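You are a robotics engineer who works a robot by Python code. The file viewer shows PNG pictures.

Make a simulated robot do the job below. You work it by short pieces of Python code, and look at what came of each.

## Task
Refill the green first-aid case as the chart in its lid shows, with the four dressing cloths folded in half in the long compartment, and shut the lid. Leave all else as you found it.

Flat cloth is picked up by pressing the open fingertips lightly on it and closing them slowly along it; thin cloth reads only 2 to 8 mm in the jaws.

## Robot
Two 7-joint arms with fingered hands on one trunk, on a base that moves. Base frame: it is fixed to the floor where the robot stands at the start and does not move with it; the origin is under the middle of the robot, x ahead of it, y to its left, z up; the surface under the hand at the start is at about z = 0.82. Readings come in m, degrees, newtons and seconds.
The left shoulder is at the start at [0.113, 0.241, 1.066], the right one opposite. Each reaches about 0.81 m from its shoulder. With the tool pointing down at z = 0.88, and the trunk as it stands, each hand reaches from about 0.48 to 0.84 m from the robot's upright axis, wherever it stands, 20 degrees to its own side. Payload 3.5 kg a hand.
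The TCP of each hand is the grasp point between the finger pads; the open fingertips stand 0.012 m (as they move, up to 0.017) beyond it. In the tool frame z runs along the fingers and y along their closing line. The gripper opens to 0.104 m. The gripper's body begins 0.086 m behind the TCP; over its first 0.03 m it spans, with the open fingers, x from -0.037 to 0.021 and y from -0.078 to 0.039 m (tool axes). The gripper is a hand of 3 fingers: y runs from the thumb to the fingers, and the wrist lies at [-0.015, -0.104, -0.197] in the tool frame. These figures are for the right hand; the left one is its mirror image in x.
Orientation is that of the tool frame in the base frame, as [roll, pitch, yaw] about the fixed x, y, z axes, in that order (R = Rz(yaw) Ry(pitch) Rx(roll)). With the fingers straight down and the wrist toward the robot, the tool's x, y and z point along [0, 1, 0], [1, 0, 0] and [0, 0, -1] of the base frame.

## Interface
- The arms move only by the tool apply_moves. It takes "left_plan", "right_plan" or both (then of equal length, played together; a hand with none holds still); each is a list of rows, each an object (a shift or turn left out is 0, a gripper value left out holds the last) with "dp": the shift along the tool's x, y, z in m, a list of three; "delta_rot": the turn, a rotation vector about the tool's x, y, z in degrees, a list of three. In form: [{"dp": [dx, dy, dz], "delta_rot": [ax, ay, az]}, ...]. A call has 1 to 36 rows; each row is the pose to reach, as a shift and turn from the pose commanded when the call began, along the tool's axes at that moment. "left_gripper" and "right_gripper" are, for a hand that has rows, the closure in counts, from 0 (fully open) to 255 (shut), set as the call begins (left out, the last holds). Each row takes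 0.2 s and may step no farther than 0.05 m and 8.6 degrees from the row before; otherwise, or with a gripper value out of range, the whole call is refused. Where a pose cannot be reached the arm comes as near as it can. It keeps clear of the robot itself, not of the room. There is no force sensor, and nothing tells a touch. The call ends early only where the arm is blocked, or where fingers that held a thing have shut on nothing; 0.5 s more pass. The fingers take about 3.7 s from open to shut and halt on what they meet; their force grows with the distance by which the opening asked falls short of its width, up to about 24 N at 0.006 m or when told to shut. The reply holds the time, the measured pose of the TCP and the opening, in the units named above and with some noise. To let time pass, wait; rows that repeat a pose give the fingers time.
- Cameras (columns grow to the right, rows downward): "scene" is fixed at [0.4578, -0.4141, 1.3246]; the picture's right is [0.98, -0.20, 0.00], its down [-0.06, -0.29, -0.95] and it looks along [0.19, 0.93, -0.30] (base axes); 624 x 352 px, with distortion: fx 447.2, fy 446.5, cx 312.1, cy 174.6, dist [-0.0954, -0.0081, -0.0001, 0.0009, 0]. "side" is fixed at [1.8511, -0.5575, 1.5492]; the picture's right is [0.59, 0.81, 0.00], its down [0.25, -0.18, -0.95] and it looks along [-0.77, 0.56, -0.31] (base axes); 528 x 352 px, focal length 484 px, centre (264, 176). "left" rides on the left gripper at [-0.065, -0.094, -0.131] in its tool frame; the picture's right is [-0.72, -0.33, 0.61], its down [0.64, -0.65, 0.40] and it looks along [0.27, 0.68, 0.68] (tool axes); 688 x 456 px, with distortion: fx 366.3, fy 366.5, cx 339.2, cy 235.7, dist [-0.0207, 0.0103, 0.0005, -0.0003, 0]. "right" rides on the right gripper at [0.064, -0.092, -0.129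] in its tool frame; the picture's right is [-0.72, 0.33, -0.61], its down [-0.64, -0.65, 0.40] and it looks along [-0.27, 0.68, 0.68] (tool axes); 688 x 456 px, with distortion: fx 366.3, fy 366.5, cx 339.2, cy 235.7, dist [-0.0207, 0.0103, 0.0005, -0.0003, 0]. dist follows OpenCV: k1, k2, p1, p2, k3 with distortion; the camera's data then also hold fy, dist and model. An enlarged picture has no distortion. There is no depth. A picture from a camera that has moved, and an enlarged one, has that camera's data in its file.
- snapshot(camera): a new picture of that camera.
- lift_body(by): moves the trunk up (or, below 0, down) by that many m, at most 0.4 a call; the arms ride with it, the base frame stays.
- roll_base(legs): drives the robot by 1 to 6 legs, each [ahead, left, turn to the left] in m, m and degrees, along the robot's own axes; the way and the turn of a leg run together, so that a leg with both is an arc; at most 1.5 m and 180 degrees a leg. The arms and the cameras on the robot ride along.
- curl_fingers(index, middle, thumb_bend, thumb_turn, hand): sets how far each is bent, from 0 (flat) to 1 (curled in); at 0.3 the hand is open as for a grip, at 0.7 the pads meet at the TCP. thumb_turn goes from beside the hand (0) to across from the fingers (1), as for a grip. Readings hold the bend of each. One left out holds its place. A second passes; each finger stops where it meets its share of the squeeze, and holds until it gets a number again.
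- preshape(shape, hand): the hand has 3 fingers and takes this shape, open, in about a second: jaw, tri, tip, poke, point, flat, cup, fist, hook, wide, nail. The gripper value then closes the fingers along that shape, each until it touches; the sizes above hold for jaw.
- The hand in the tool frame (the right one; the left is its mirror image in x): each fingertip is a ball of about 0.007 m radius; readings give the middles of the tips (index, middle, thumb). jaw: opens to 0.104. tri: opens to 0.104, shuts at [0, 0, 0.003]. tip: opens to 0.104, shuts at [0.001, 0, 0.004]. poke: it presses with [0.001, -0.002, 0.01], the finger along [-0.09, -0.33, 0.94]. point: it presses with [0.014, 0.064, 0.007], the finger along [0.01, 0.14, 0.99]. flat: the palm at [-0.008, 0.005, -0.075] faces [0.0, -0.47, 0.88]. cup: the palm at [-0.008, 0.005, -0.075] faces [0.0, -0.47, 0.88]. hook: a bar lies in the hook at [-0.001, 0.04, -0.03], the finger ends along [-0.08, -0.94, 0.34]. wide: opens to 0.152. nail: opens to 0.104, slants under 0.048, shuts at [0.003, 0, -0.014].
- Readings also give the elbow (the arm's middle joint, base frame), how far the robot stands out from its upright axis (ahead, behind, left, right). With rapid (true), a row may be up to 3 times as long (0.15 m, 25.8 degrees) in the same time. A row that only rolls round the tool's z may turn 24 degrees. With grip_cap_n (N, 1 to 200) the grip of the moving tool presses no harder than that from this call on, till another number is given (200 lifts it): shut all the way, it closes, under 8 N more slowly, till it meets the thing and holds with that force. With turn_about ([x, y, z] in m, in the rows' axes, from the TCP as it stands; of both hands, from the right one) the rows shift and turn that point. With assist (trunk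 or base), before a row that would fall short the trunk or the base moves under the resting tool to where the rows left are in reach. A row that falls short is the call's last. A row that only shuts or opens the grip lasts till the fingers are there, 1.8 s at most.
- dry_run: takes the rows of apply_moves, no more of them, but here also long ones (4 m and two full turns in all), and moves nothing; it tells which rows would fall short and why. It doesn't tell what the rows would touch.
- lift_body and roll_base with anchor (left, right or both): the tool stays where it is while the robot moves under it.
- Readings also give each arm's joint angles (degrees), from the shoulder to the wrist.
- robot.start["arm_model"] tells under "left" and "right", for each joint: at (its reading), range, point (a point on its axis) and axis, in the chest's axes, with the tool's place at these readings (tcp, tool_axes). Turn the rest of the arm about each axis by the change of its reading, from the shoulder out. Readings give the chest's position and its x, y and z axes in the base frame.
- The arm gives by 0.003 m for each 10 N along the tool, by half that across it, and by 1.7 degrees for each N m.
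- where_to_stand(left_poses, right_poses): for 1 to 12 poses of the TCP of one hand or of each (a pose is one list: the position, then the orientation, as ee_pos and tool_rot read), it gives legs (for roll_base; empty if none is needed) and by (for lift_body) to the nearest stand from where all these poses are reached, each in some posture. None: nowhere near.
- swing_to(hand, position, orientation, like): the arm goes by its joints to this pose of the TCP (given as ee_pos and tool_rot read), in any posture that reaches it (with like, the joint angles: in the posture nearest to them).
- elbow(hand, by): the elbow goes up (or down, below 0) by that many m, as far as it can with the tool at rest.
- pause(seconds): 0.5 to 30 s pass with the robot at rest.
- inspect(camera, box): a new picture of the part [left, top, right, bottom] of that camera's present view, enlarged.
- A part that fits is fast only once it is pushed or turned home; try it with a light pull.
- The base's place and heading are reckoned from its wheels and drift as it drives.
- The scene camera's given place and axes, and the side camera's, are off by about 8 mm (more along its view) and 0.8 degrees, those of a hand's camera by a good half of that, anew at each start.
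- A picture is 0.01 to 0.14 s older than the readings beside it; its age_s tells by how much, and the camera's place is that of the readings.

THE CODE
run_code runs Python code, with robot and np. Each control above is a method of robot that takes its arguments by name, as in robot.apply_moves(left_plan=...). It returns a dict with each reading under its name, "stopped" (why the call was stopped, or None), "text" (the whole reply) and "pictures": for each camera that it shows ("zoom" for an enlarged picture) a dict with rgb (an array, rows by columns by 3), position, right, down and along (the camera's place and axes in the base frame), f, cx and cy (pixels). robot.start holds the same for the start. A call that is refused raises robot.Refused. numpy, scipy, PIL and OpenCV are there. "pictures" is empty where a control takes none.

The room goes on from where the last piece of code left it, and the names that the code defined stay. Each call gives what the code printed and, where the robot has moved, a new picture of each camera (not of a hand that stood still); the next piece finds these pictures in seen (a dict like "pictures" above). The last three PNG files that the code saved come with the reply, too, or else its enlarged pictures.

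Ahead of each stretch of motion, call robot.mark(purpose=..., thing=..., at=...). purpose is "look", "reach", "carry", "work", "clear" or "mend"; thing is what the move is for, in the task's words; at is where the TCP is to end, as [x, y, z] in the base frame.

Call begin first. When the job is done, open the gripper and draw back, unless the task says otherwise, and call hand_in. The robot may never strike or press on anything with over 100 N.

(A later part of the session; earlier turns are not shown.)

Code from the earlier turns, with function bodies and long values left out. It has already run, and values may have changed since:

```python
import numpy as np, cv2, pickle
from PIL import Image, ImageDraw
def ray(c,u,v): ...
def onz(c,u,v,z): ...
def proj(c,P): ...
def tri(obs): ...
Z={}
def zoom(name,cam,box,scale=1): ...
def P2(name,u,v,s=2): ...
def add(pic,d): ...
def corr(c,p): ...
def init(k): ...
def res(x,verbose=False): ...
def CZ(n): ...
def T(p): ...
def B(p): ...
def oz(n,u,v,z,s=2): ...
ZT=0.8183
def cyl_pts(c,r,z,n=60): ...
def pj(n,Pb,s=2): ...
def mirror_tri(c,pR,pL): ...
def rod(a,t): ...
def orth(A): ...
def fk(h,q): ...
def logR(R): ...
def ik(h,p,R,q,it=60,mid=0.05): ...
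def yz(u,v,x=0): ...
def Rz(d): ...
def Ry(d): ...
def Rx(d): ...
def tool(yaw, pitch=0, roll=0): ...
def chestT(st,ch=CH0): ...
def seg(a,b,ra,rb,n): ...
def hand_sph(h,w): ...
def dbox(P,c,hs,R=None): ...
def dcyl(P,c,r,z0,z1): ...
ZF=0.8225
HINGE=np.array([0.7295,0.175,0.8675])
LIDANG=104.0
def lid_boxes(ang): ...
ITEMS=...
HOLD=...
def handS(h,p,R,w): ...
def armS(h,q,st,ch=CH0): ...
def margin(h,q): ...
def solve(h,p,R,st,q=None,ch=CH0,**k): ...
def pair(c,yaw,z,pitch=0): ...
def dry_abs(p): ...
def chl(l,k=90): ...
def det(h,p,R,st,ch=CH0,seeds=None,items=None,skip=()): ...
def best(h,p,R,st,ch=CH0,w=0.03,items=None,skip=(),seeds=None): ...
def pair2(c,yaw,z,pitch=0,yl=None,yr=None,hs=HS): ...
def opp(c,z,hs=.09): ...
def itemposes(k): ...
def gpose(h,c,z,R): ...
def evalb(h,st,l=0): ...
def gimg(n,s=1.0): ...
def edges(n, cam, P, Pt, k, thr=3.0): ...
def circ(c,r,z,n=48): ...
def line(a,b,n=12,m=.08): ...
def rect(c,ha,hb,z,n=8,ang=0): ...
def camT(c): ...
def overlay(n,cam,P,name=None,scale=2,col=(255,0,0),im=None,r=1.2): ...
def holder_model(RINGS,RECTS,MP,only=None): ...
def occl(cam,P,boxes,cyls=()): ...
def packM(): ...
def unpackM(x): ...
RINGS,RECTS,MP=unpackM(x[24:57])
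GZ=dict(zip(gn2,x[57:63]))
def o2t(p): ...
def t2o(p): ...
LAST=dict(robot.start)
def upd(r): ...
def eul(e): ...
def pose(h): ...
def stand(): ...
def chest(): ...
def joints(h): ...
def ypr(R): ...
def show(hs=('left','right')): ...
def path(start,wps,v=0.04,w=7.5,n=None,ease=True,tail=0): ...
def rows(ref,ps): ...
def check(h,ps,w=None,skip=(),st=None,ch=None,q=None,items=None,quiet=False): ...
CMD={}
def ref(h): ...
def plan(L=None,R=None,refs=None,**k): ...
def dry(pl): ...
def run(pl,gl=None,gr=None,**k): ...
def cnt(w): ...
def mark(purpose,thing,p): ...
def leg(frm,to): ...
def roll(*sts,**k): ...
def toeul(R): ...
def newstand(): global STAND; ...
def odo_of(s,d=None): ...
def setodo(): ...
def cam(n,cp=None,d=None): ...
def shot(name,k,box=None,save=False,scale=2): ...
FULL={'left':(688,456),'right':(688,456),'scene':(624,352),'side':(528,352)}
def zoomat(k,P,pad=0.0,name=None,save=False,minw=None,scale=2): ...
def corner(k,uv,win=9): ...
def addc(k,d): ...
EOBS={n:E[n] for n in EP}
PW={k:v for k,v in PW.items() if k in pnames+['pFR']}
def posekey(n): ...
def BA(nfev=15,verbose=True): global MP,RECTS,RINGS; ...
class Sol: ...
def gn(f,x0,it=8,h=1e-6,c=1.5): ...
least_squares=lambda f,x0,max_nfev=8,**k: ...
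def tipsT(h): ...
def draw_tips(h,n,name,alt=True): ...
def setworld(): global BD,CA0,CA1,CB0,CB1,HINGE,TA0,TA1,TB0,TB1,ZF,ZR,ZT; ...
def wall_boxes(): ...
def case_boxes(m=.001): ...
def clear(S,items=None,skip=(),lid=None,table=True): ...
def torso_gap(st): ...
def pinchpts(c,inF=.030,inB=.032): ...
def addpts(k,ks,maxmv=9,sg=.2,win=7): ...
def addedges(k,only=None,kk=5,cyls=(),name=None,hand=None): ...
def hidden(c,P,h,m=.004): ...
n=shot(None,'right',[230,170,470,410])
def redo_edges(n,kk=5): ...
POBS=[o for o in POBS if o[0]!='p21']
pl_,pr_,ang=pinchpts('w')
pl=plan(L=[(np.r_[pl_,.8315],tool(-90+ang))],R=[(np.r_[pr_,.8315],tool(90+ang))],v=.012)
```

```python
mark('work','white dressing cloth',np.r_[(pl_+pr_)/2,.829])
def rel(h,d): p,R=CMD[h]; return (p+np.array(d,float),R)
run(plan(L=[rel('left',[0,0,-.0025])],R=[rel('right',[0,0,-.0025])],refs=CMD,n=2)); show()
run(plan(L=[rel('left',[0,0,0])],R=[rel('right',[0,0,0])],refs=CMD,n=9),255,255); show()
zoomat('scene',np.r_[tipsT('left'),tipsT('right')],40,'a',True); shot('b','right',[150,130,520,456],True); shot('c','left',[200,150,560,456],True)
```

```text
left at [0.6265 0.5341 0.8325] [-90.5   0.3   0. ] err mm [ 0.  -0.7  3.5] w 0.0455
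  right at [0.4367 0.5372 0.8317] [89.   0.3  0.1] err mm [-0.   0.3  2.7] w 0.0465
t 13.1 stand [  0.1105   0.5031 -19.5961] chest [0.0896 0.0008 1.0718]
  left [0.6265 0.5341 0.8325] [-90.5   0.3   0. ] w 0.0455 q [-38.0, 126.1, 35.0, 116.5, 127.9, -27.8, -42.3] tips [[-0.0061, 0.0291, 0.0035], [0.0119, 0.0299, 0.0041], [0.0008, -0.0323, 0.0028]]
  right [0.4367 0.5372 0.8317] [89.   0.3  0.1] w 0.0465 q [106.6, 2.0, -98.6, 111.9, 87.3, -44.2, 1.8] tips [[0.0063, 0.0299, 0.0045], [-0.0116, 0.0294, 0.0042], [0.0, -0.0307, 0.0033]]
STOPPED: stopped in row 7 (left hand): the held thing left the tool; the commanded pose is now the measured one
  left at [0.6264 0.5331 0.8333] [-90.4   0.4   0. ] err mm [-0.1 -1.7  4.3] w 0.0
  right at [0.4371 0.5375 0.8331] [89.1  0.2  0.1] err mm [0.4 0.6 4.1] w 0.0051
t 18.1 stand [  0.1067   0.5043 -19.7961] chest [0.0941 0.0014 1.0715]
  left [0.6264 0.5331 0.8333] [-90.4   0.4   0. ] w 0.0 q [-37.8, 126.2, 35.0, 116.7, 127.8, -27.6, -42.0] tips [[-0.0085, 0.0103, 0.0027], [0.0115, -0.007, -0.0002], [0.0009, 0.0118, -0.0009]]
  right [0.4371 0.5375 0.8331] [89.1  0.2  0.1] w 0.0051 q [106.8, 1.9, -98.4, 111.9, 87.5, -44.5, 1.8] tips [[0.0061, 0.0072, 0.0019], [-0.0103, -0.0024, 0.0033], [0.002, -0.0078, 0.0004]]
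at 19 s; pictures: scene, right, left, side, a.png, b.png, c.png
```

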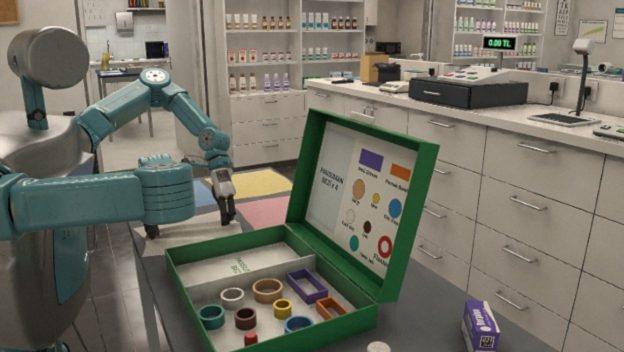

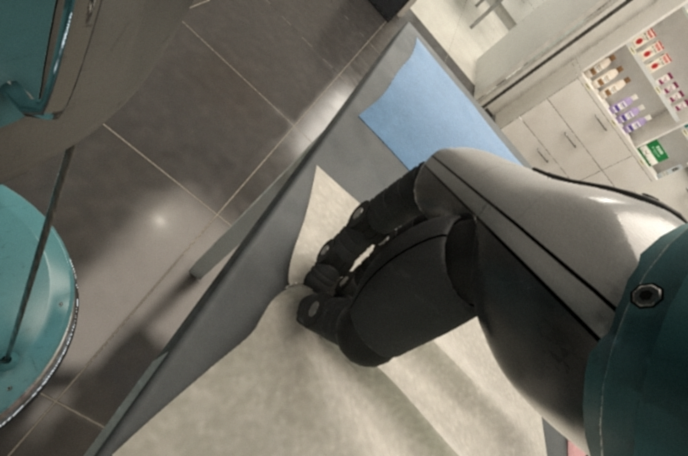

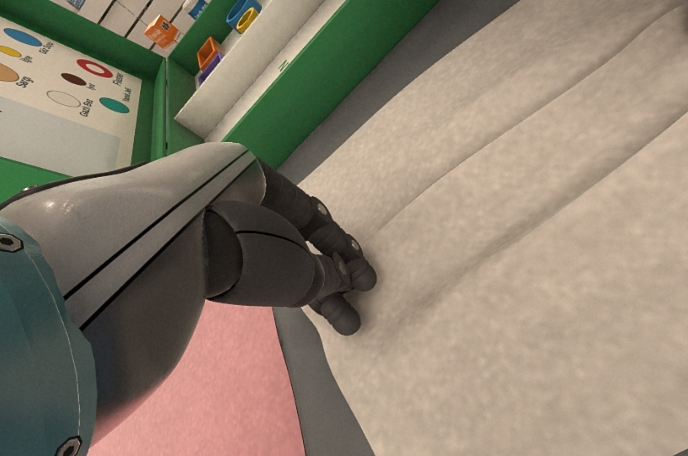

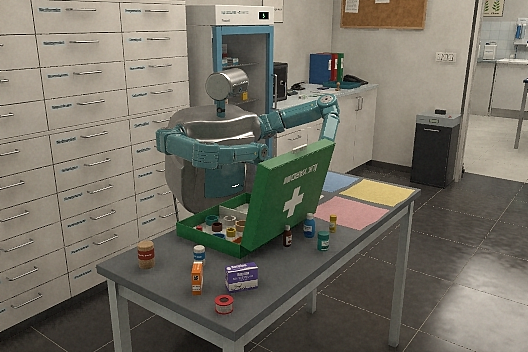

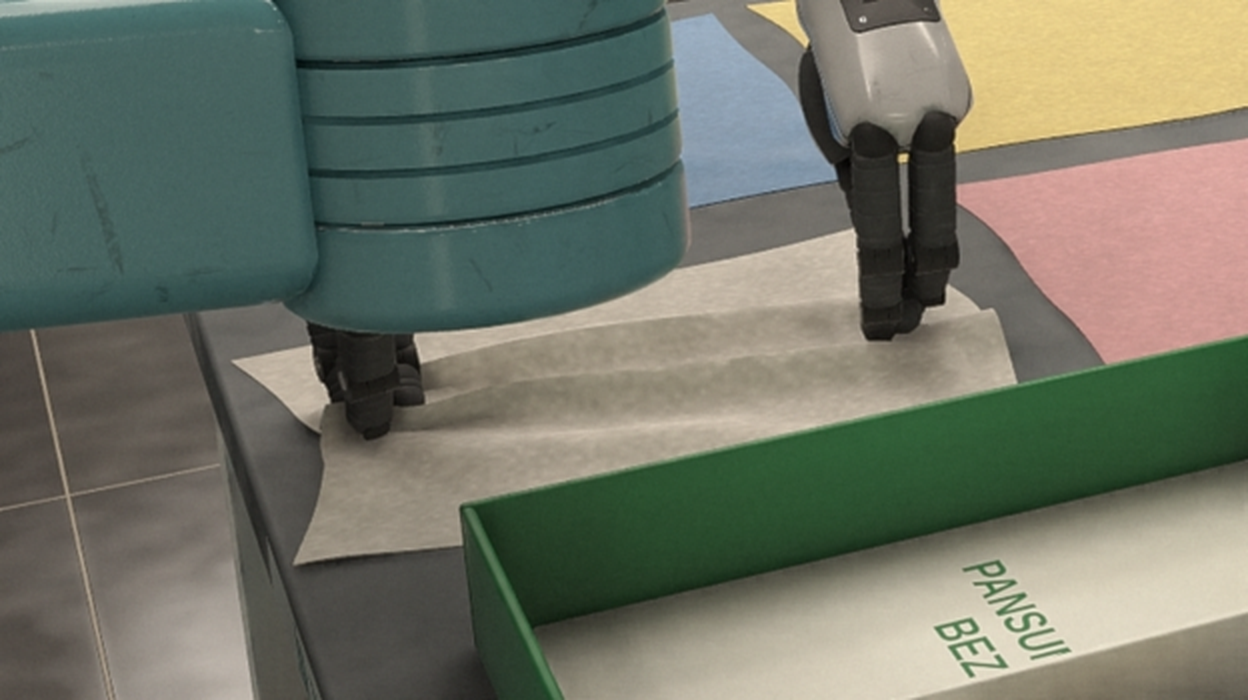

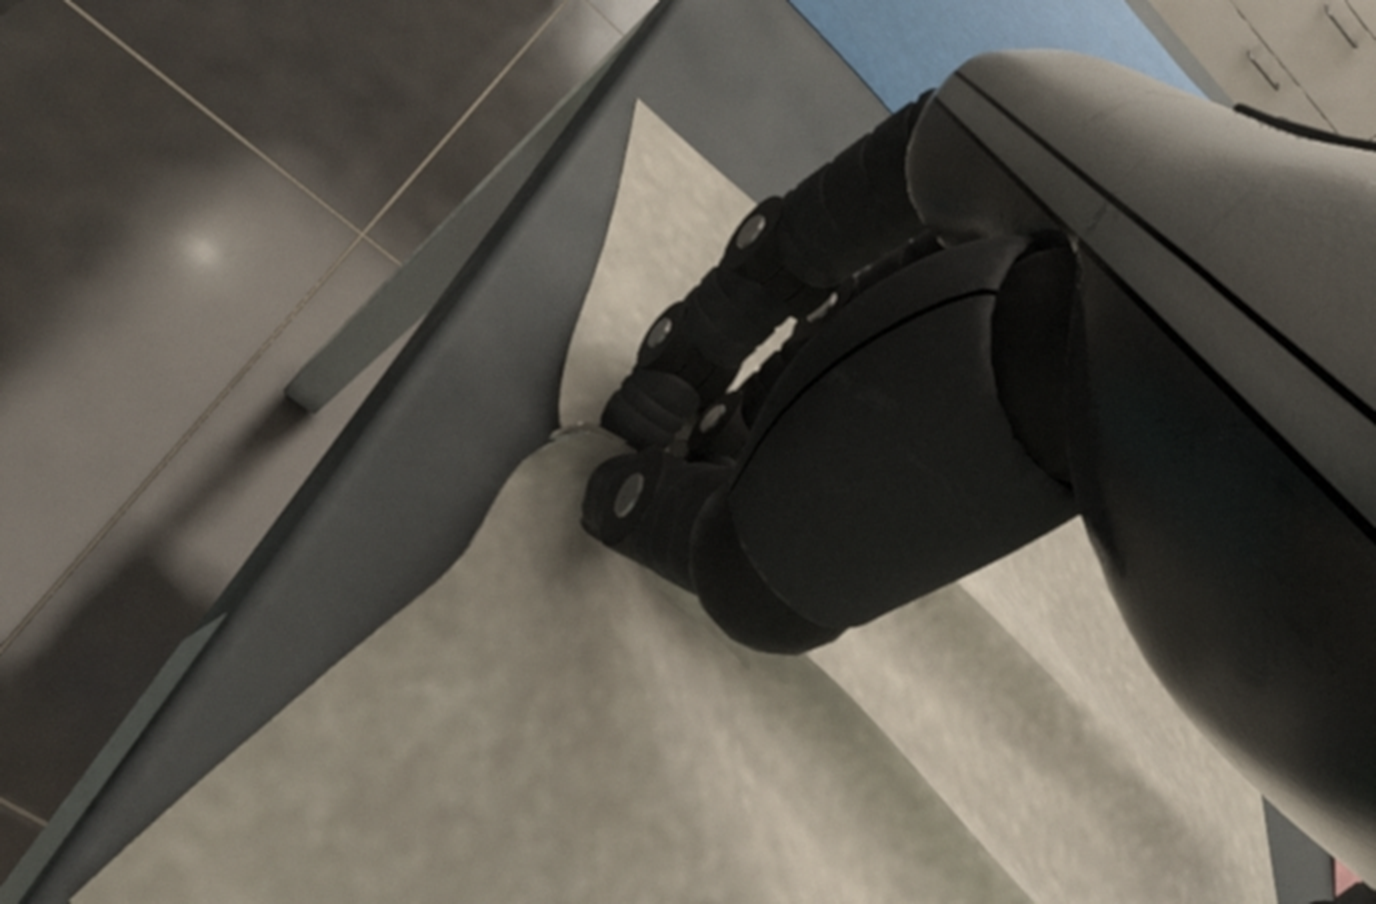

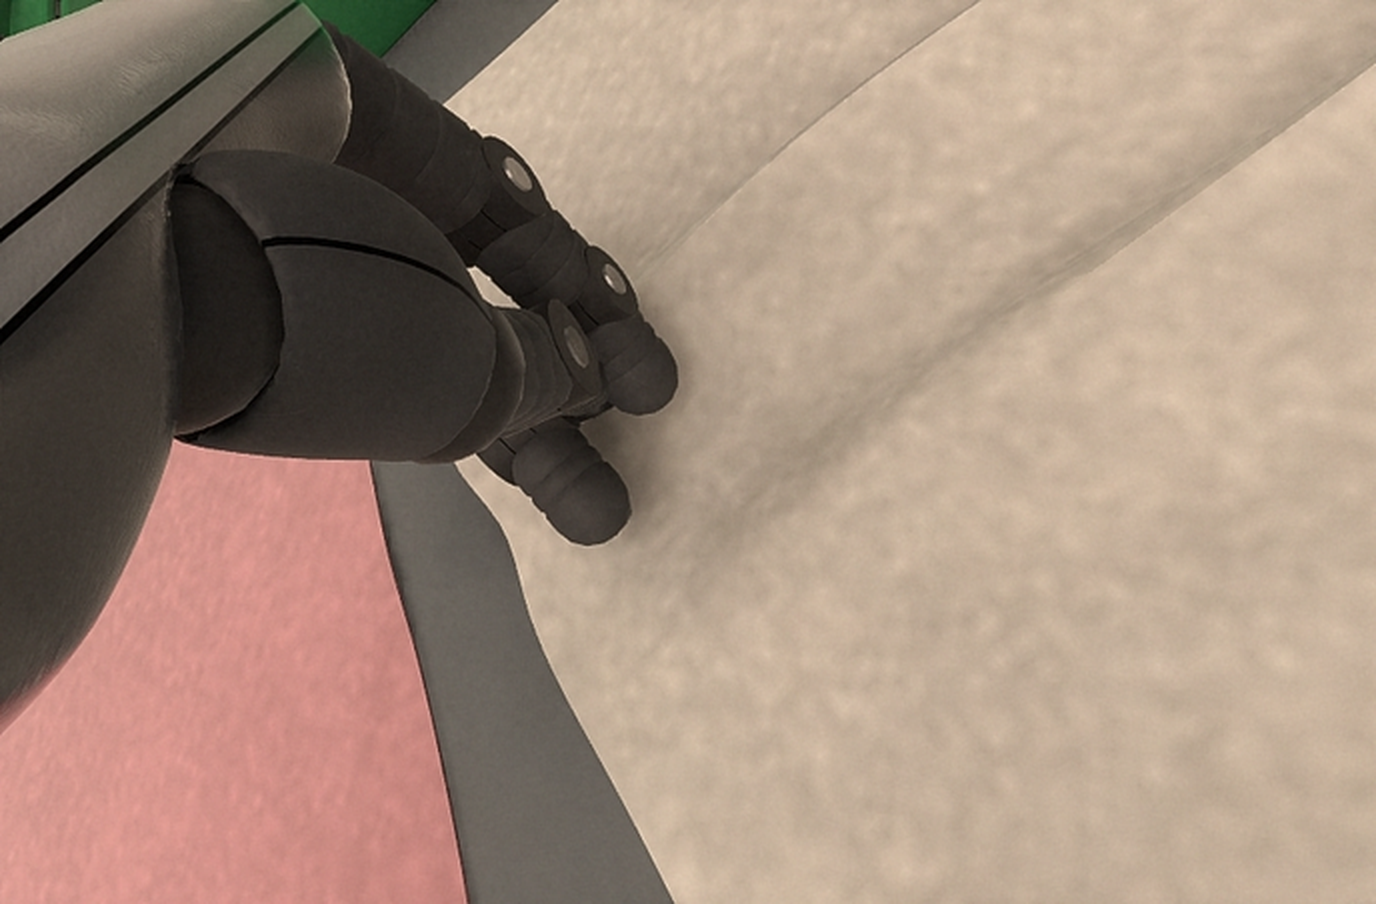

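```python
CMD.clear()
shot('a','scene',[190,195,270,250],True); shot('b','left',None,True); shot('c','side',[300,165,360,205],True)
def grid(n,name,a0,a1,b0,b1,z,res=0.0005,marks=()):
    A,Bb=np.meshgrid(np.arange(a1,a0,-res),np.arange(b1,b0,-res),indexing='ij'); P=np.c_[A.ravel(),Bb.ravel(),np.full(A.size,z)]; c=cam(n)
    uv=proj(c,P); uv[((P-c['position'])@c['along'])<.02]=-99
    im=cv2.remap(Z[n]['rgb'],uv[:,0].reshape(A.shape).astype(np.float32),uv[:,1].reshape(A.shape).astype(np.float32),cv2.INTER_CUBIC)
    im=Image.fromarray(im); d=ImageDraw.Draw(im,'RGBA')
    for a in np.arange(np.ceil(a0/.02)*.02,a1,.02): y=(a1-a)/res; d.line([0,y,im.width,y],fill=(0,0,255,50)); d.text((2,y),f'{a:.2f}',fill=(255,255,0))
    for b in np.arange(np.ceil(b0/.02)*.02,b1,.02): x=(b1-b)/res; d.line([x,0,x,im.height],fill=(0,0,255,50)); d.text((x,2),f'{b:.2f}',fill=(255,255,0))
    for m in marks: x=(b1-m[1])/res; y=(a1-m[0])/res; d.ellipse([x-3,y-3,x+3,y+3],outline=(255,0,0))
    if name: im.save(name)
    return im
def side_by_side(ims,name):
    o=Image.new('RGB',(sum(i.width for i in ims),max(i.height for i in ims))); x=0
    for i in ims: o.paste(i,(x,0)); x+=i.width
    o.save(name)
n=shot(None,'scene',[120,190,270,275]); shot('full_right','right')
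mk=[PW[k] for k in('wFL','wFR','wBL','wBR')]+list(tipsT('left'))+list(tipsT('right'))
side_by_side([grid(x,None,.39,.70,.39,.68,.82,marks=mk) for x in('b',n,'full_right')],'d.png')
```

```text
at 20 s; pictures: b.png, c.png, d.png
```

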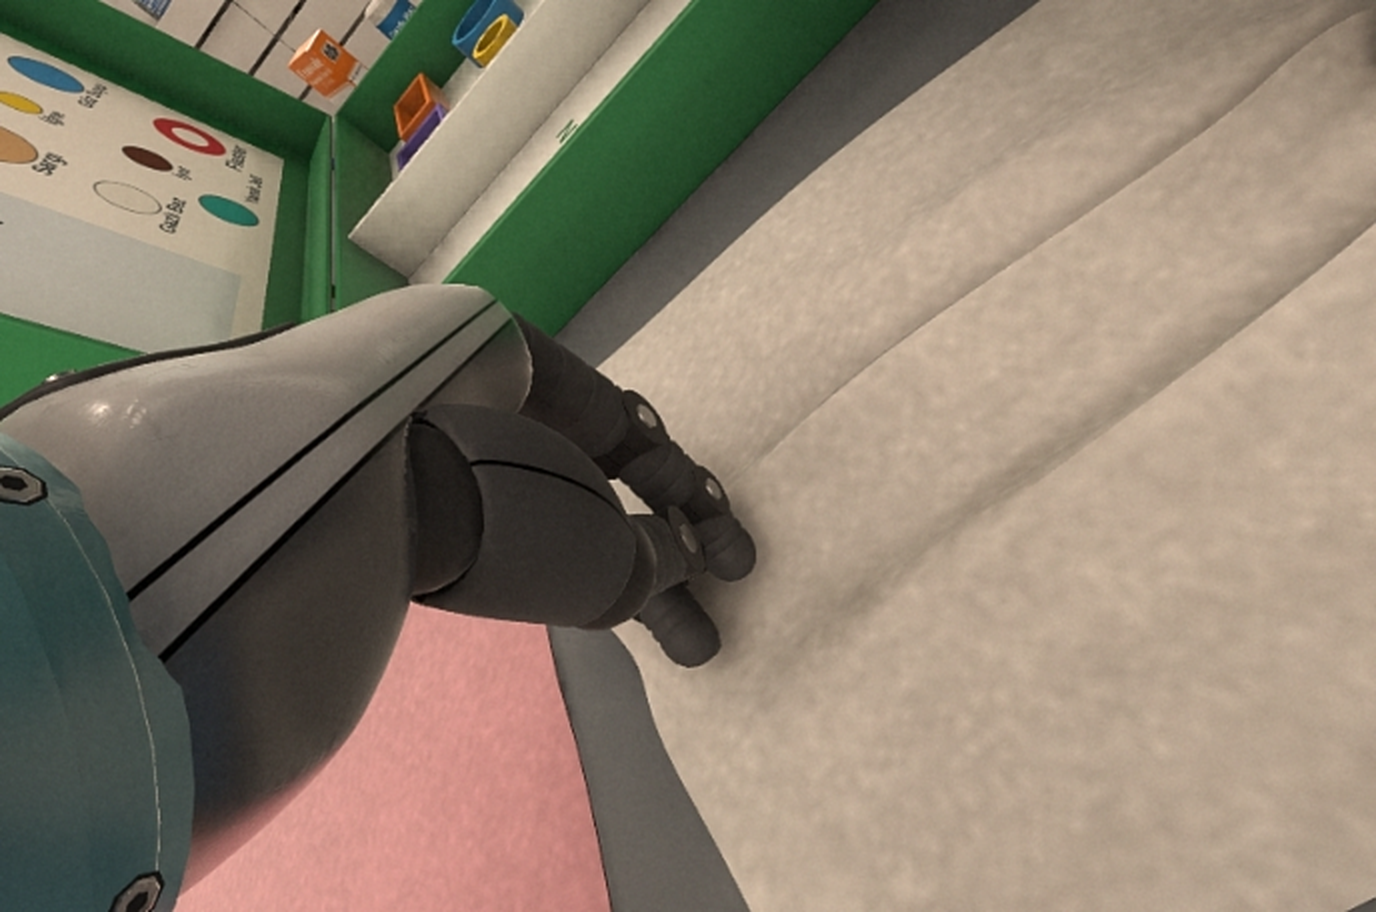

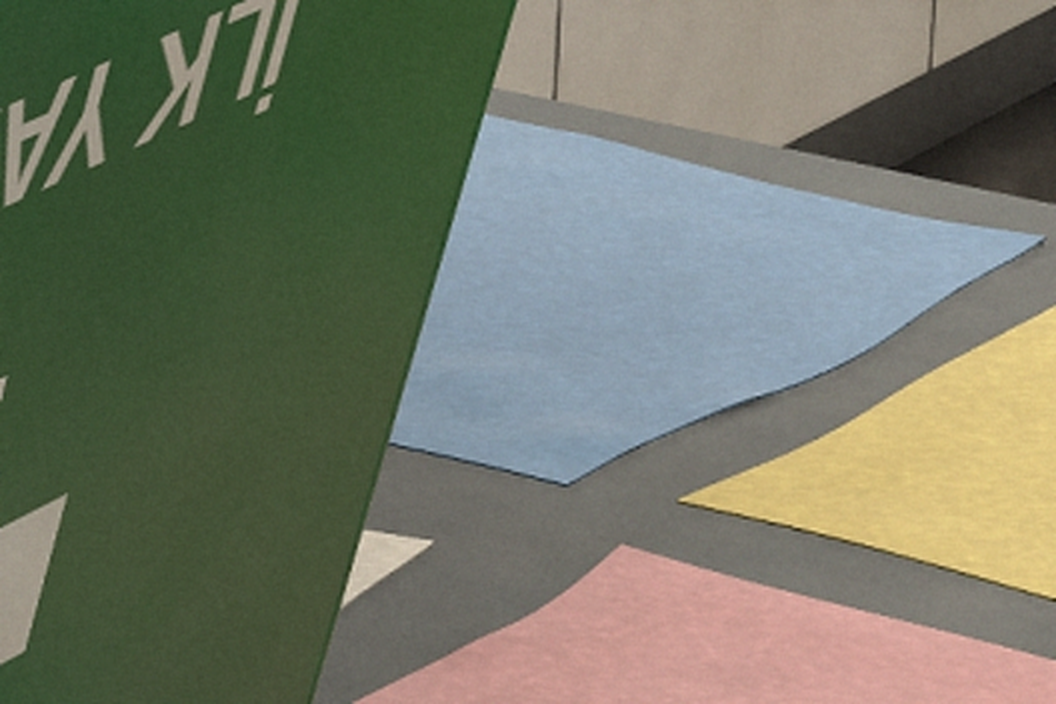

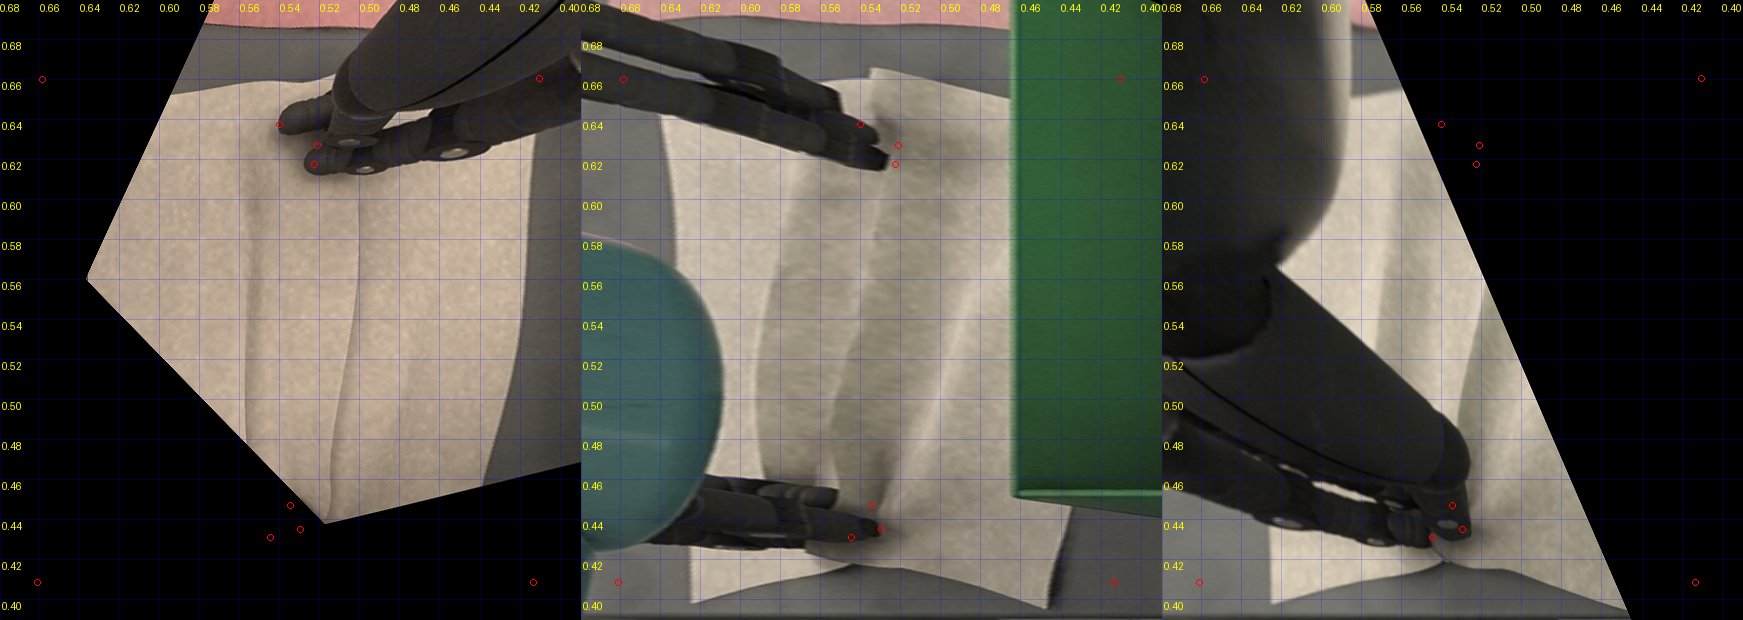

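```python
mark('mend','white dressing cloth',[.6265,.526,.831])
p,R=pose('left')
run(plan(L=[(p+[0,0,.016],R)],n=2))
run(plan(L=[(np.array([.6265,.526,.85]),tool(-90.6))],n=4,tail=8),gl=cnt(.07)); show(['left'])
shot('b','left',None,True); n=shot('a','scene',[120,190,270,275],True); shot('full_right','right')
mk=[PW[k] for k in('wFL','wFR','wBL','wBR')]+list(tipsT('left'))+list(tipsT('right'))
side_by_side([grid(x,None,.39,.70,.39,.68,.82,marks=mk) for x in('b',n,'full_right')],'d.png')
```

```text
left at [0.6273 0.5325 0.8491] [-90.4   0.4   0. ] err mm [ 0.9 -0.6 -0.2] w 0.0
  left at [0.6262 0.5262 0.8499] [-90.4   0.4   0. ] err mm [-0.3  0.2 -0.1] w 0.0699
t 23.8 stand [  0.1066   0.5042 -19.7961] chest [0.0941 0.0016 1.0716]
  left [0.6262 0.5262 0.8499] [-90.4   0.4   0. ] w 0.0699 q [-35.9, 127.0, 36.1, 116.8, 128.6, -29.2, -40.3] tips [[-0.0059, 0.043, 0.0037], [0.0108, 0.0425, 0.0045], [0.0007, -0.0438, 0.0031]]
at 24 s; pictures: scene, left, side, b.png, a.png, d.png
```

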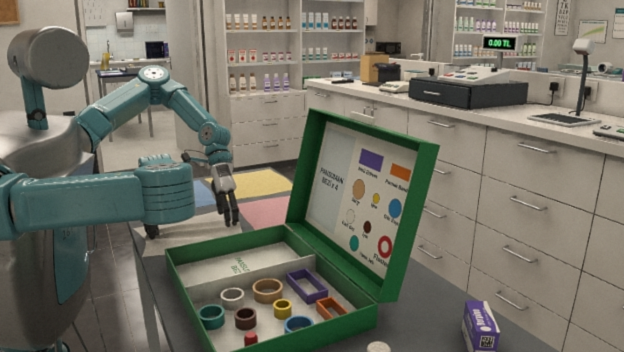

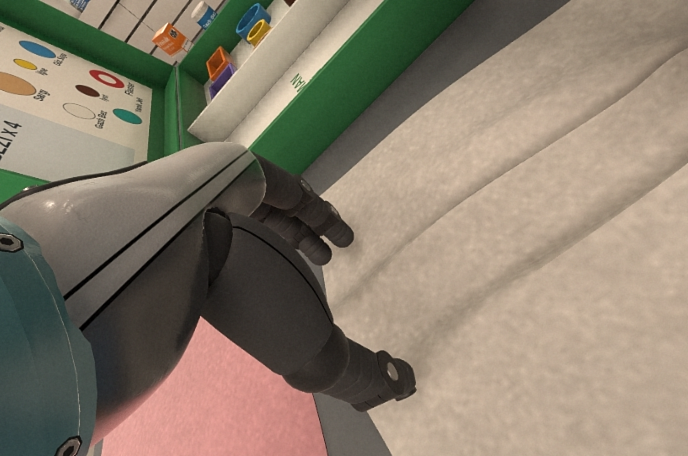

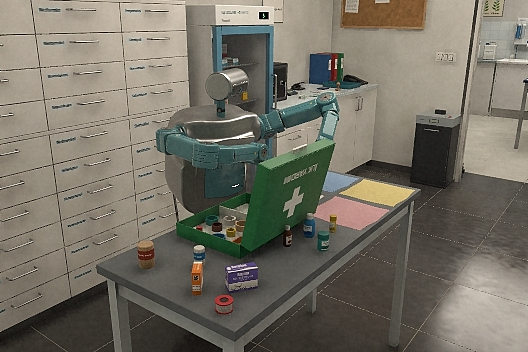

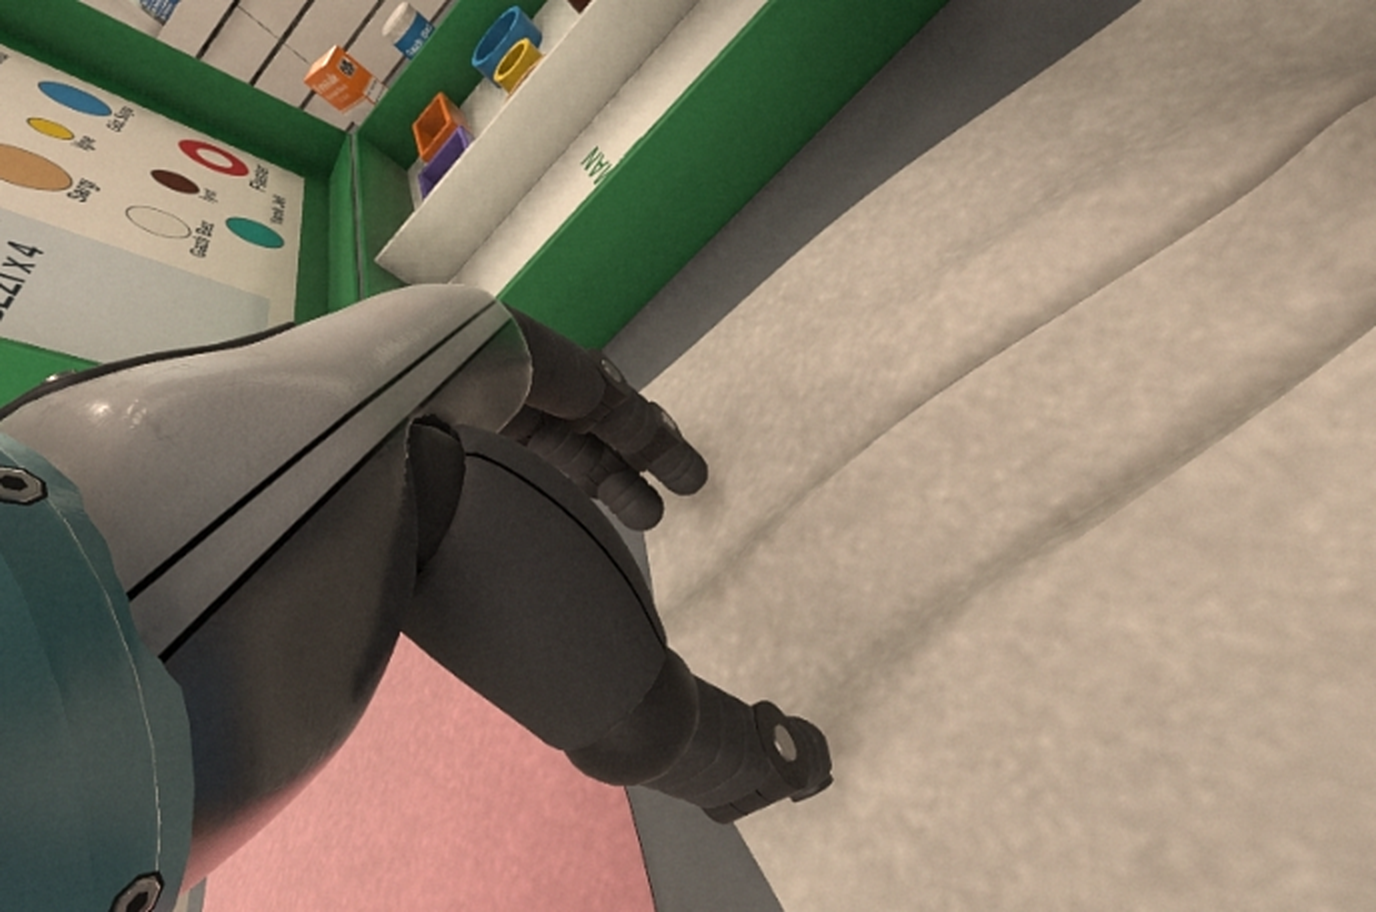

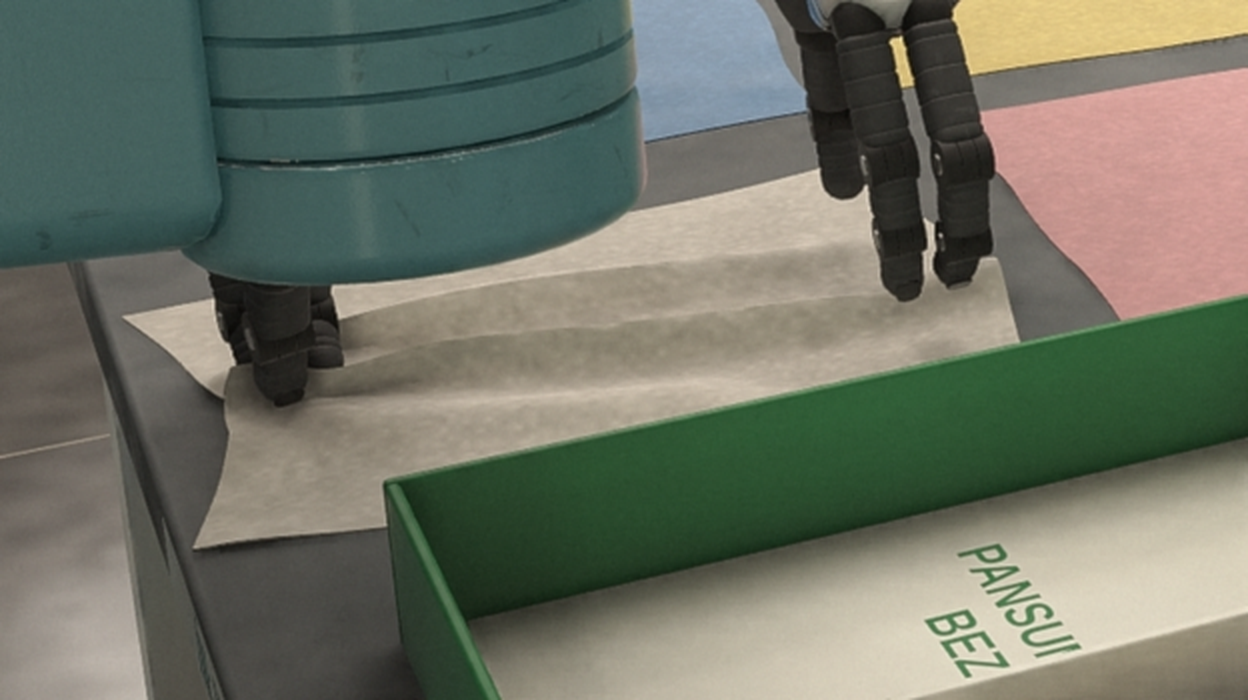

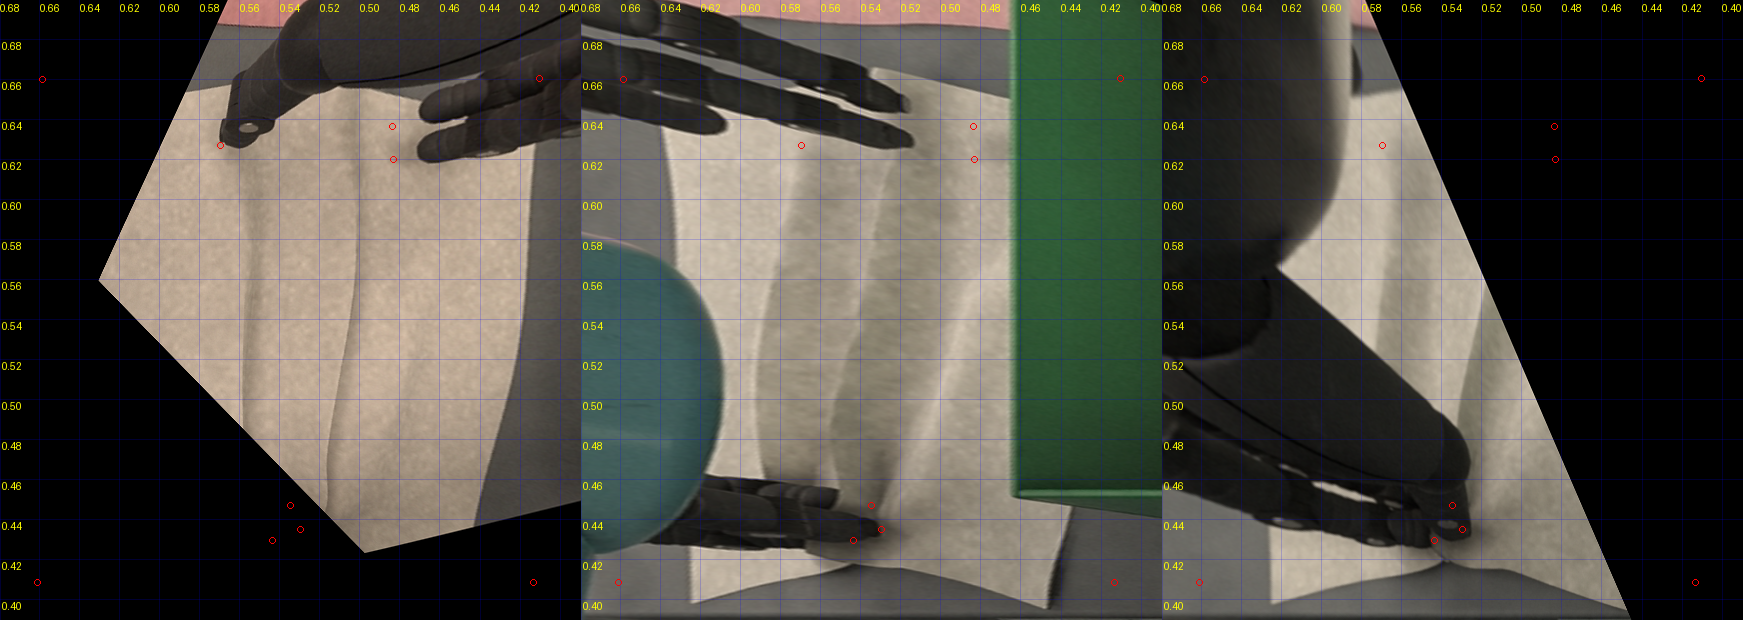

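```python
run(plan(L=[(np.array([.624,.5275,.8305]),tool(-90.6))],v=.01)); show(['left'])
run(plan(L=[rel('left',[0,0,0])],refs=CMD,n=13),gl=255); show()
shot('b','left',None,True); n=shot('a','scene',[120,190,270,275],True); shot('full_right','right')
mk=[PW[k] for k in('wFL','wFR','wBL','wBR')]+list(tipsT('left'))+list(tipsT('right'))
side_by_side([grid(x,None,.39,.70,.39,.68,.82,marks=mk) for x in('b',n,'full_right')],'d.png')
```

```text
left at [0.6239 0.5272 0.8321] [-91.  -0.   0.] err mm [-0.1 -0.3  1.6] w 0.0697
t 25.0 stand [  0.1067   0.5043 -19.7961] chest [0.0938 0.0015 1.0717]
  left [0.6239 0.5272 0.8321] [-91.  -0.   0.] w 0.0697 q [-38.6, 127.6, 35.6, 116.6, 127.4, -27.3, -41.0] tips [[-0.0061, 0.0418, 0.0042], [0.0113, 0.0427, 0.0028], [0.0007, -0.0438, 0.0031]]
  left at [0.6233 0.5282 0.8315] [-91.   -0.2  -0.1] err mm [-0.7  0.7  1. ] w 0.0069
t 31.5 stand [  0.1067   0.5043 -19.7961] chest [0.0939 0.0014 1.0717]
  left [0.6233 0.5282 0.8315] [-91.   -0.2  -0.1] w 0.0069 q [-38.5, 127.5, 35.4, 116.7, 127.2, -27.4, -40.9] tips [[-0.0064, -0.0042, -0.001], [0.0115, 0.0214, 0.0032], [0.0028, 0.0106, -0.0052]]
  right [0.4371 0.5375 0.8331] [89.1  0.2  0.1] w 0.0048 q [106.7, 1.9, -98.4, 111.9, 87.5, -44.5, 1.7] tips [[0.0074, 0.006, 0.0029], [-0.0103, -0.0024, 0.0033], [0.002, -0.0078, 0.0004]]
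at 32 s; pictures: scene, left, side, b.png, a.png, d.png
```

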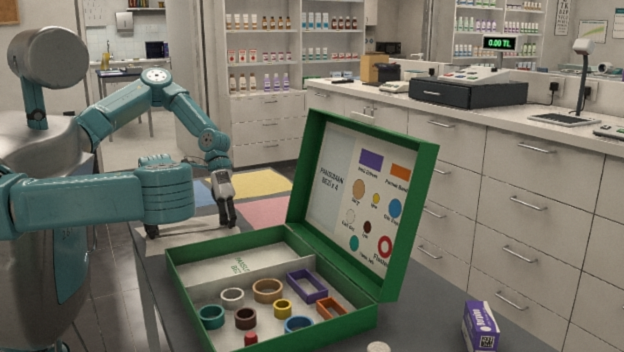

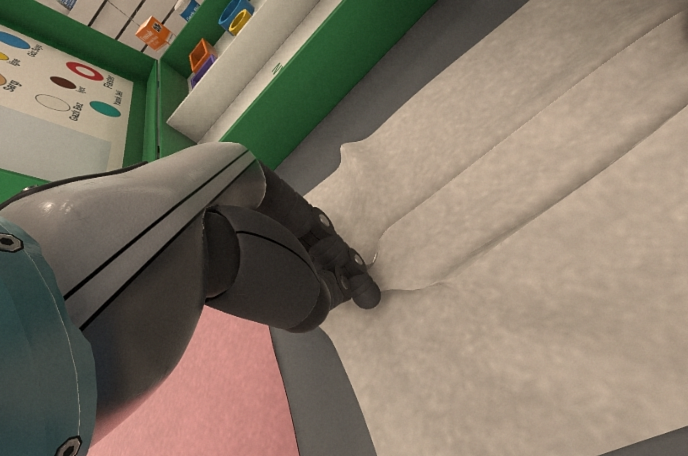

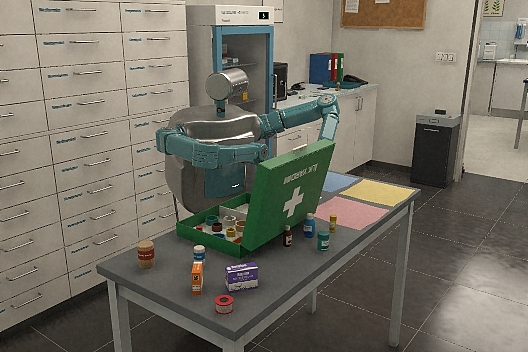

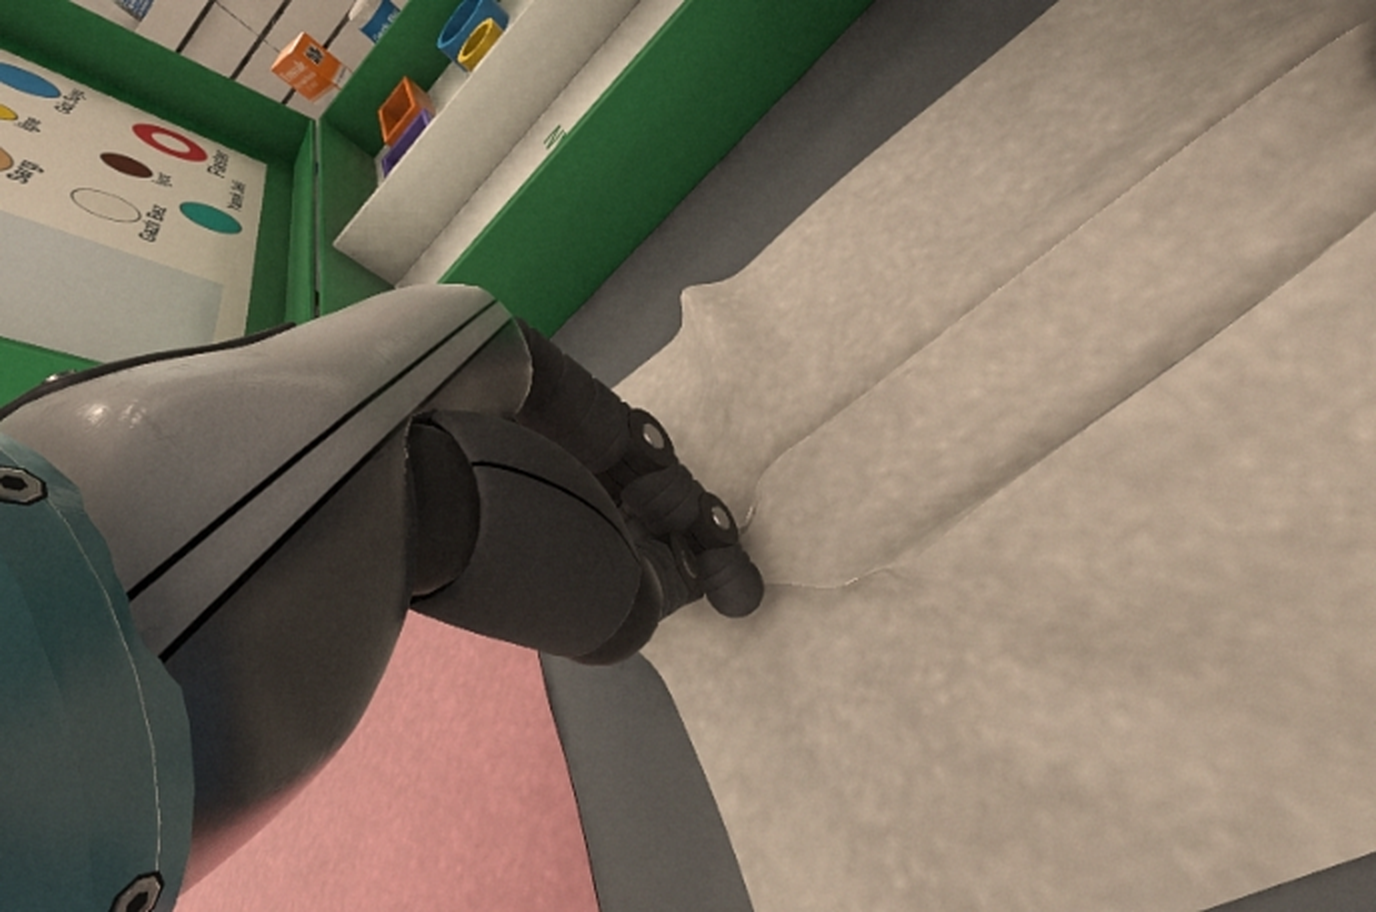

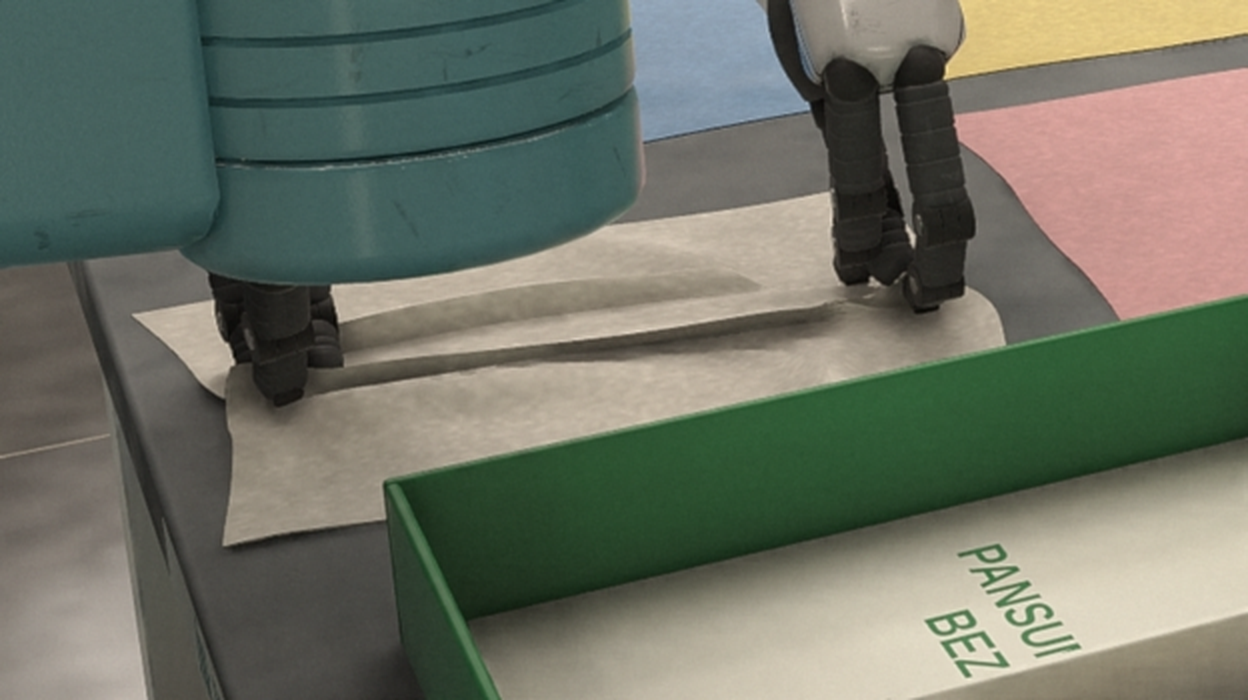

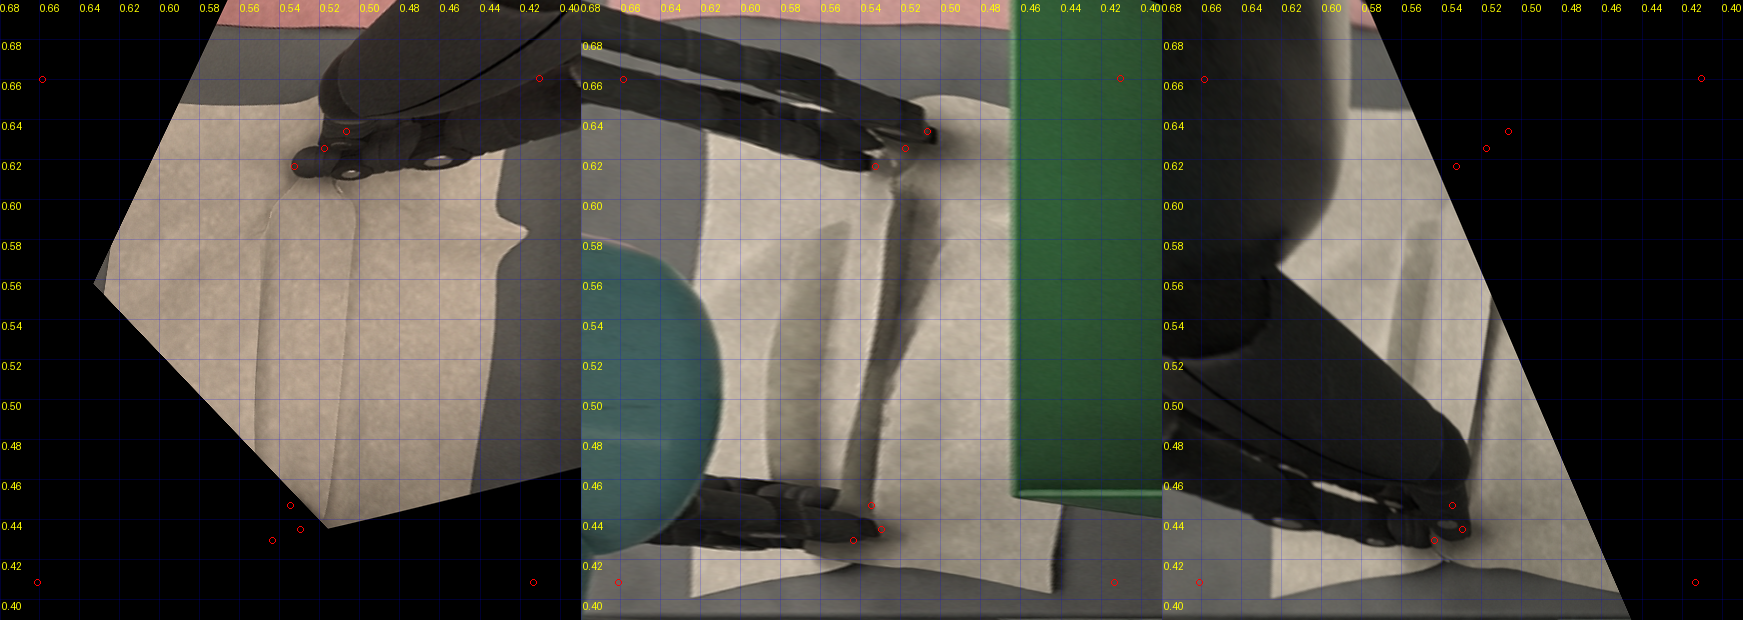

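```python
mark('carry','white dressing cloth',[.53,.53,.875])
pl=plan(L=[(pose('left')[0]+[0,0,.042],tool(-90.6))],R=[(pose('right')[0]+[0,0,.04],tool(89.4))],v=.012)
run(pl); show()
shot('b','left',None,True); n=shot('a','scene',[120,175,270,260],True); shot('c','right',None,True)
```

```text
left at [0.6239 0.5283 0.8722] [-90.5  -0.3   0. ] err mm [ 0.6  0.1 -1.3] w 0.0062
  right at [0.4377 0.5378 0.8721] [89.1  0.2  0.1] err mm [ 0.6  0.3 -1. ] w 0.0046
t 33.6 stand [  0.1066   0.5042 -19.7961] chest [0.0942 0.0016 1.0716]
  left [0.6239 0.5283 0.8722] [-90.5  -0.3   0. ] w 0.0062 q [-32.4, 126.3, 36.9, 117.4, 129.0, -32.9, -38.3] tips [[-0.0038, -0.0038, -0.0008], [0.0115, 0.0214, 0.0032], [0.006, 0.0114, -0.0049]]
  right [0.4377 0.5378 0.8721] [89.1  0.2  0.1] w 0.0046 q [109.9, 2.3, -93.4, 112.2, 92.7, -48.1, 1.1] tips [[0.0074, 0.006, 0.0029], [-0.0103, -0.0024, 0.0033], [0.002, -0.0078, 0.0004]]
at 35 s; pictures: scene, right, left, side, b.png, a.png, c.png
```

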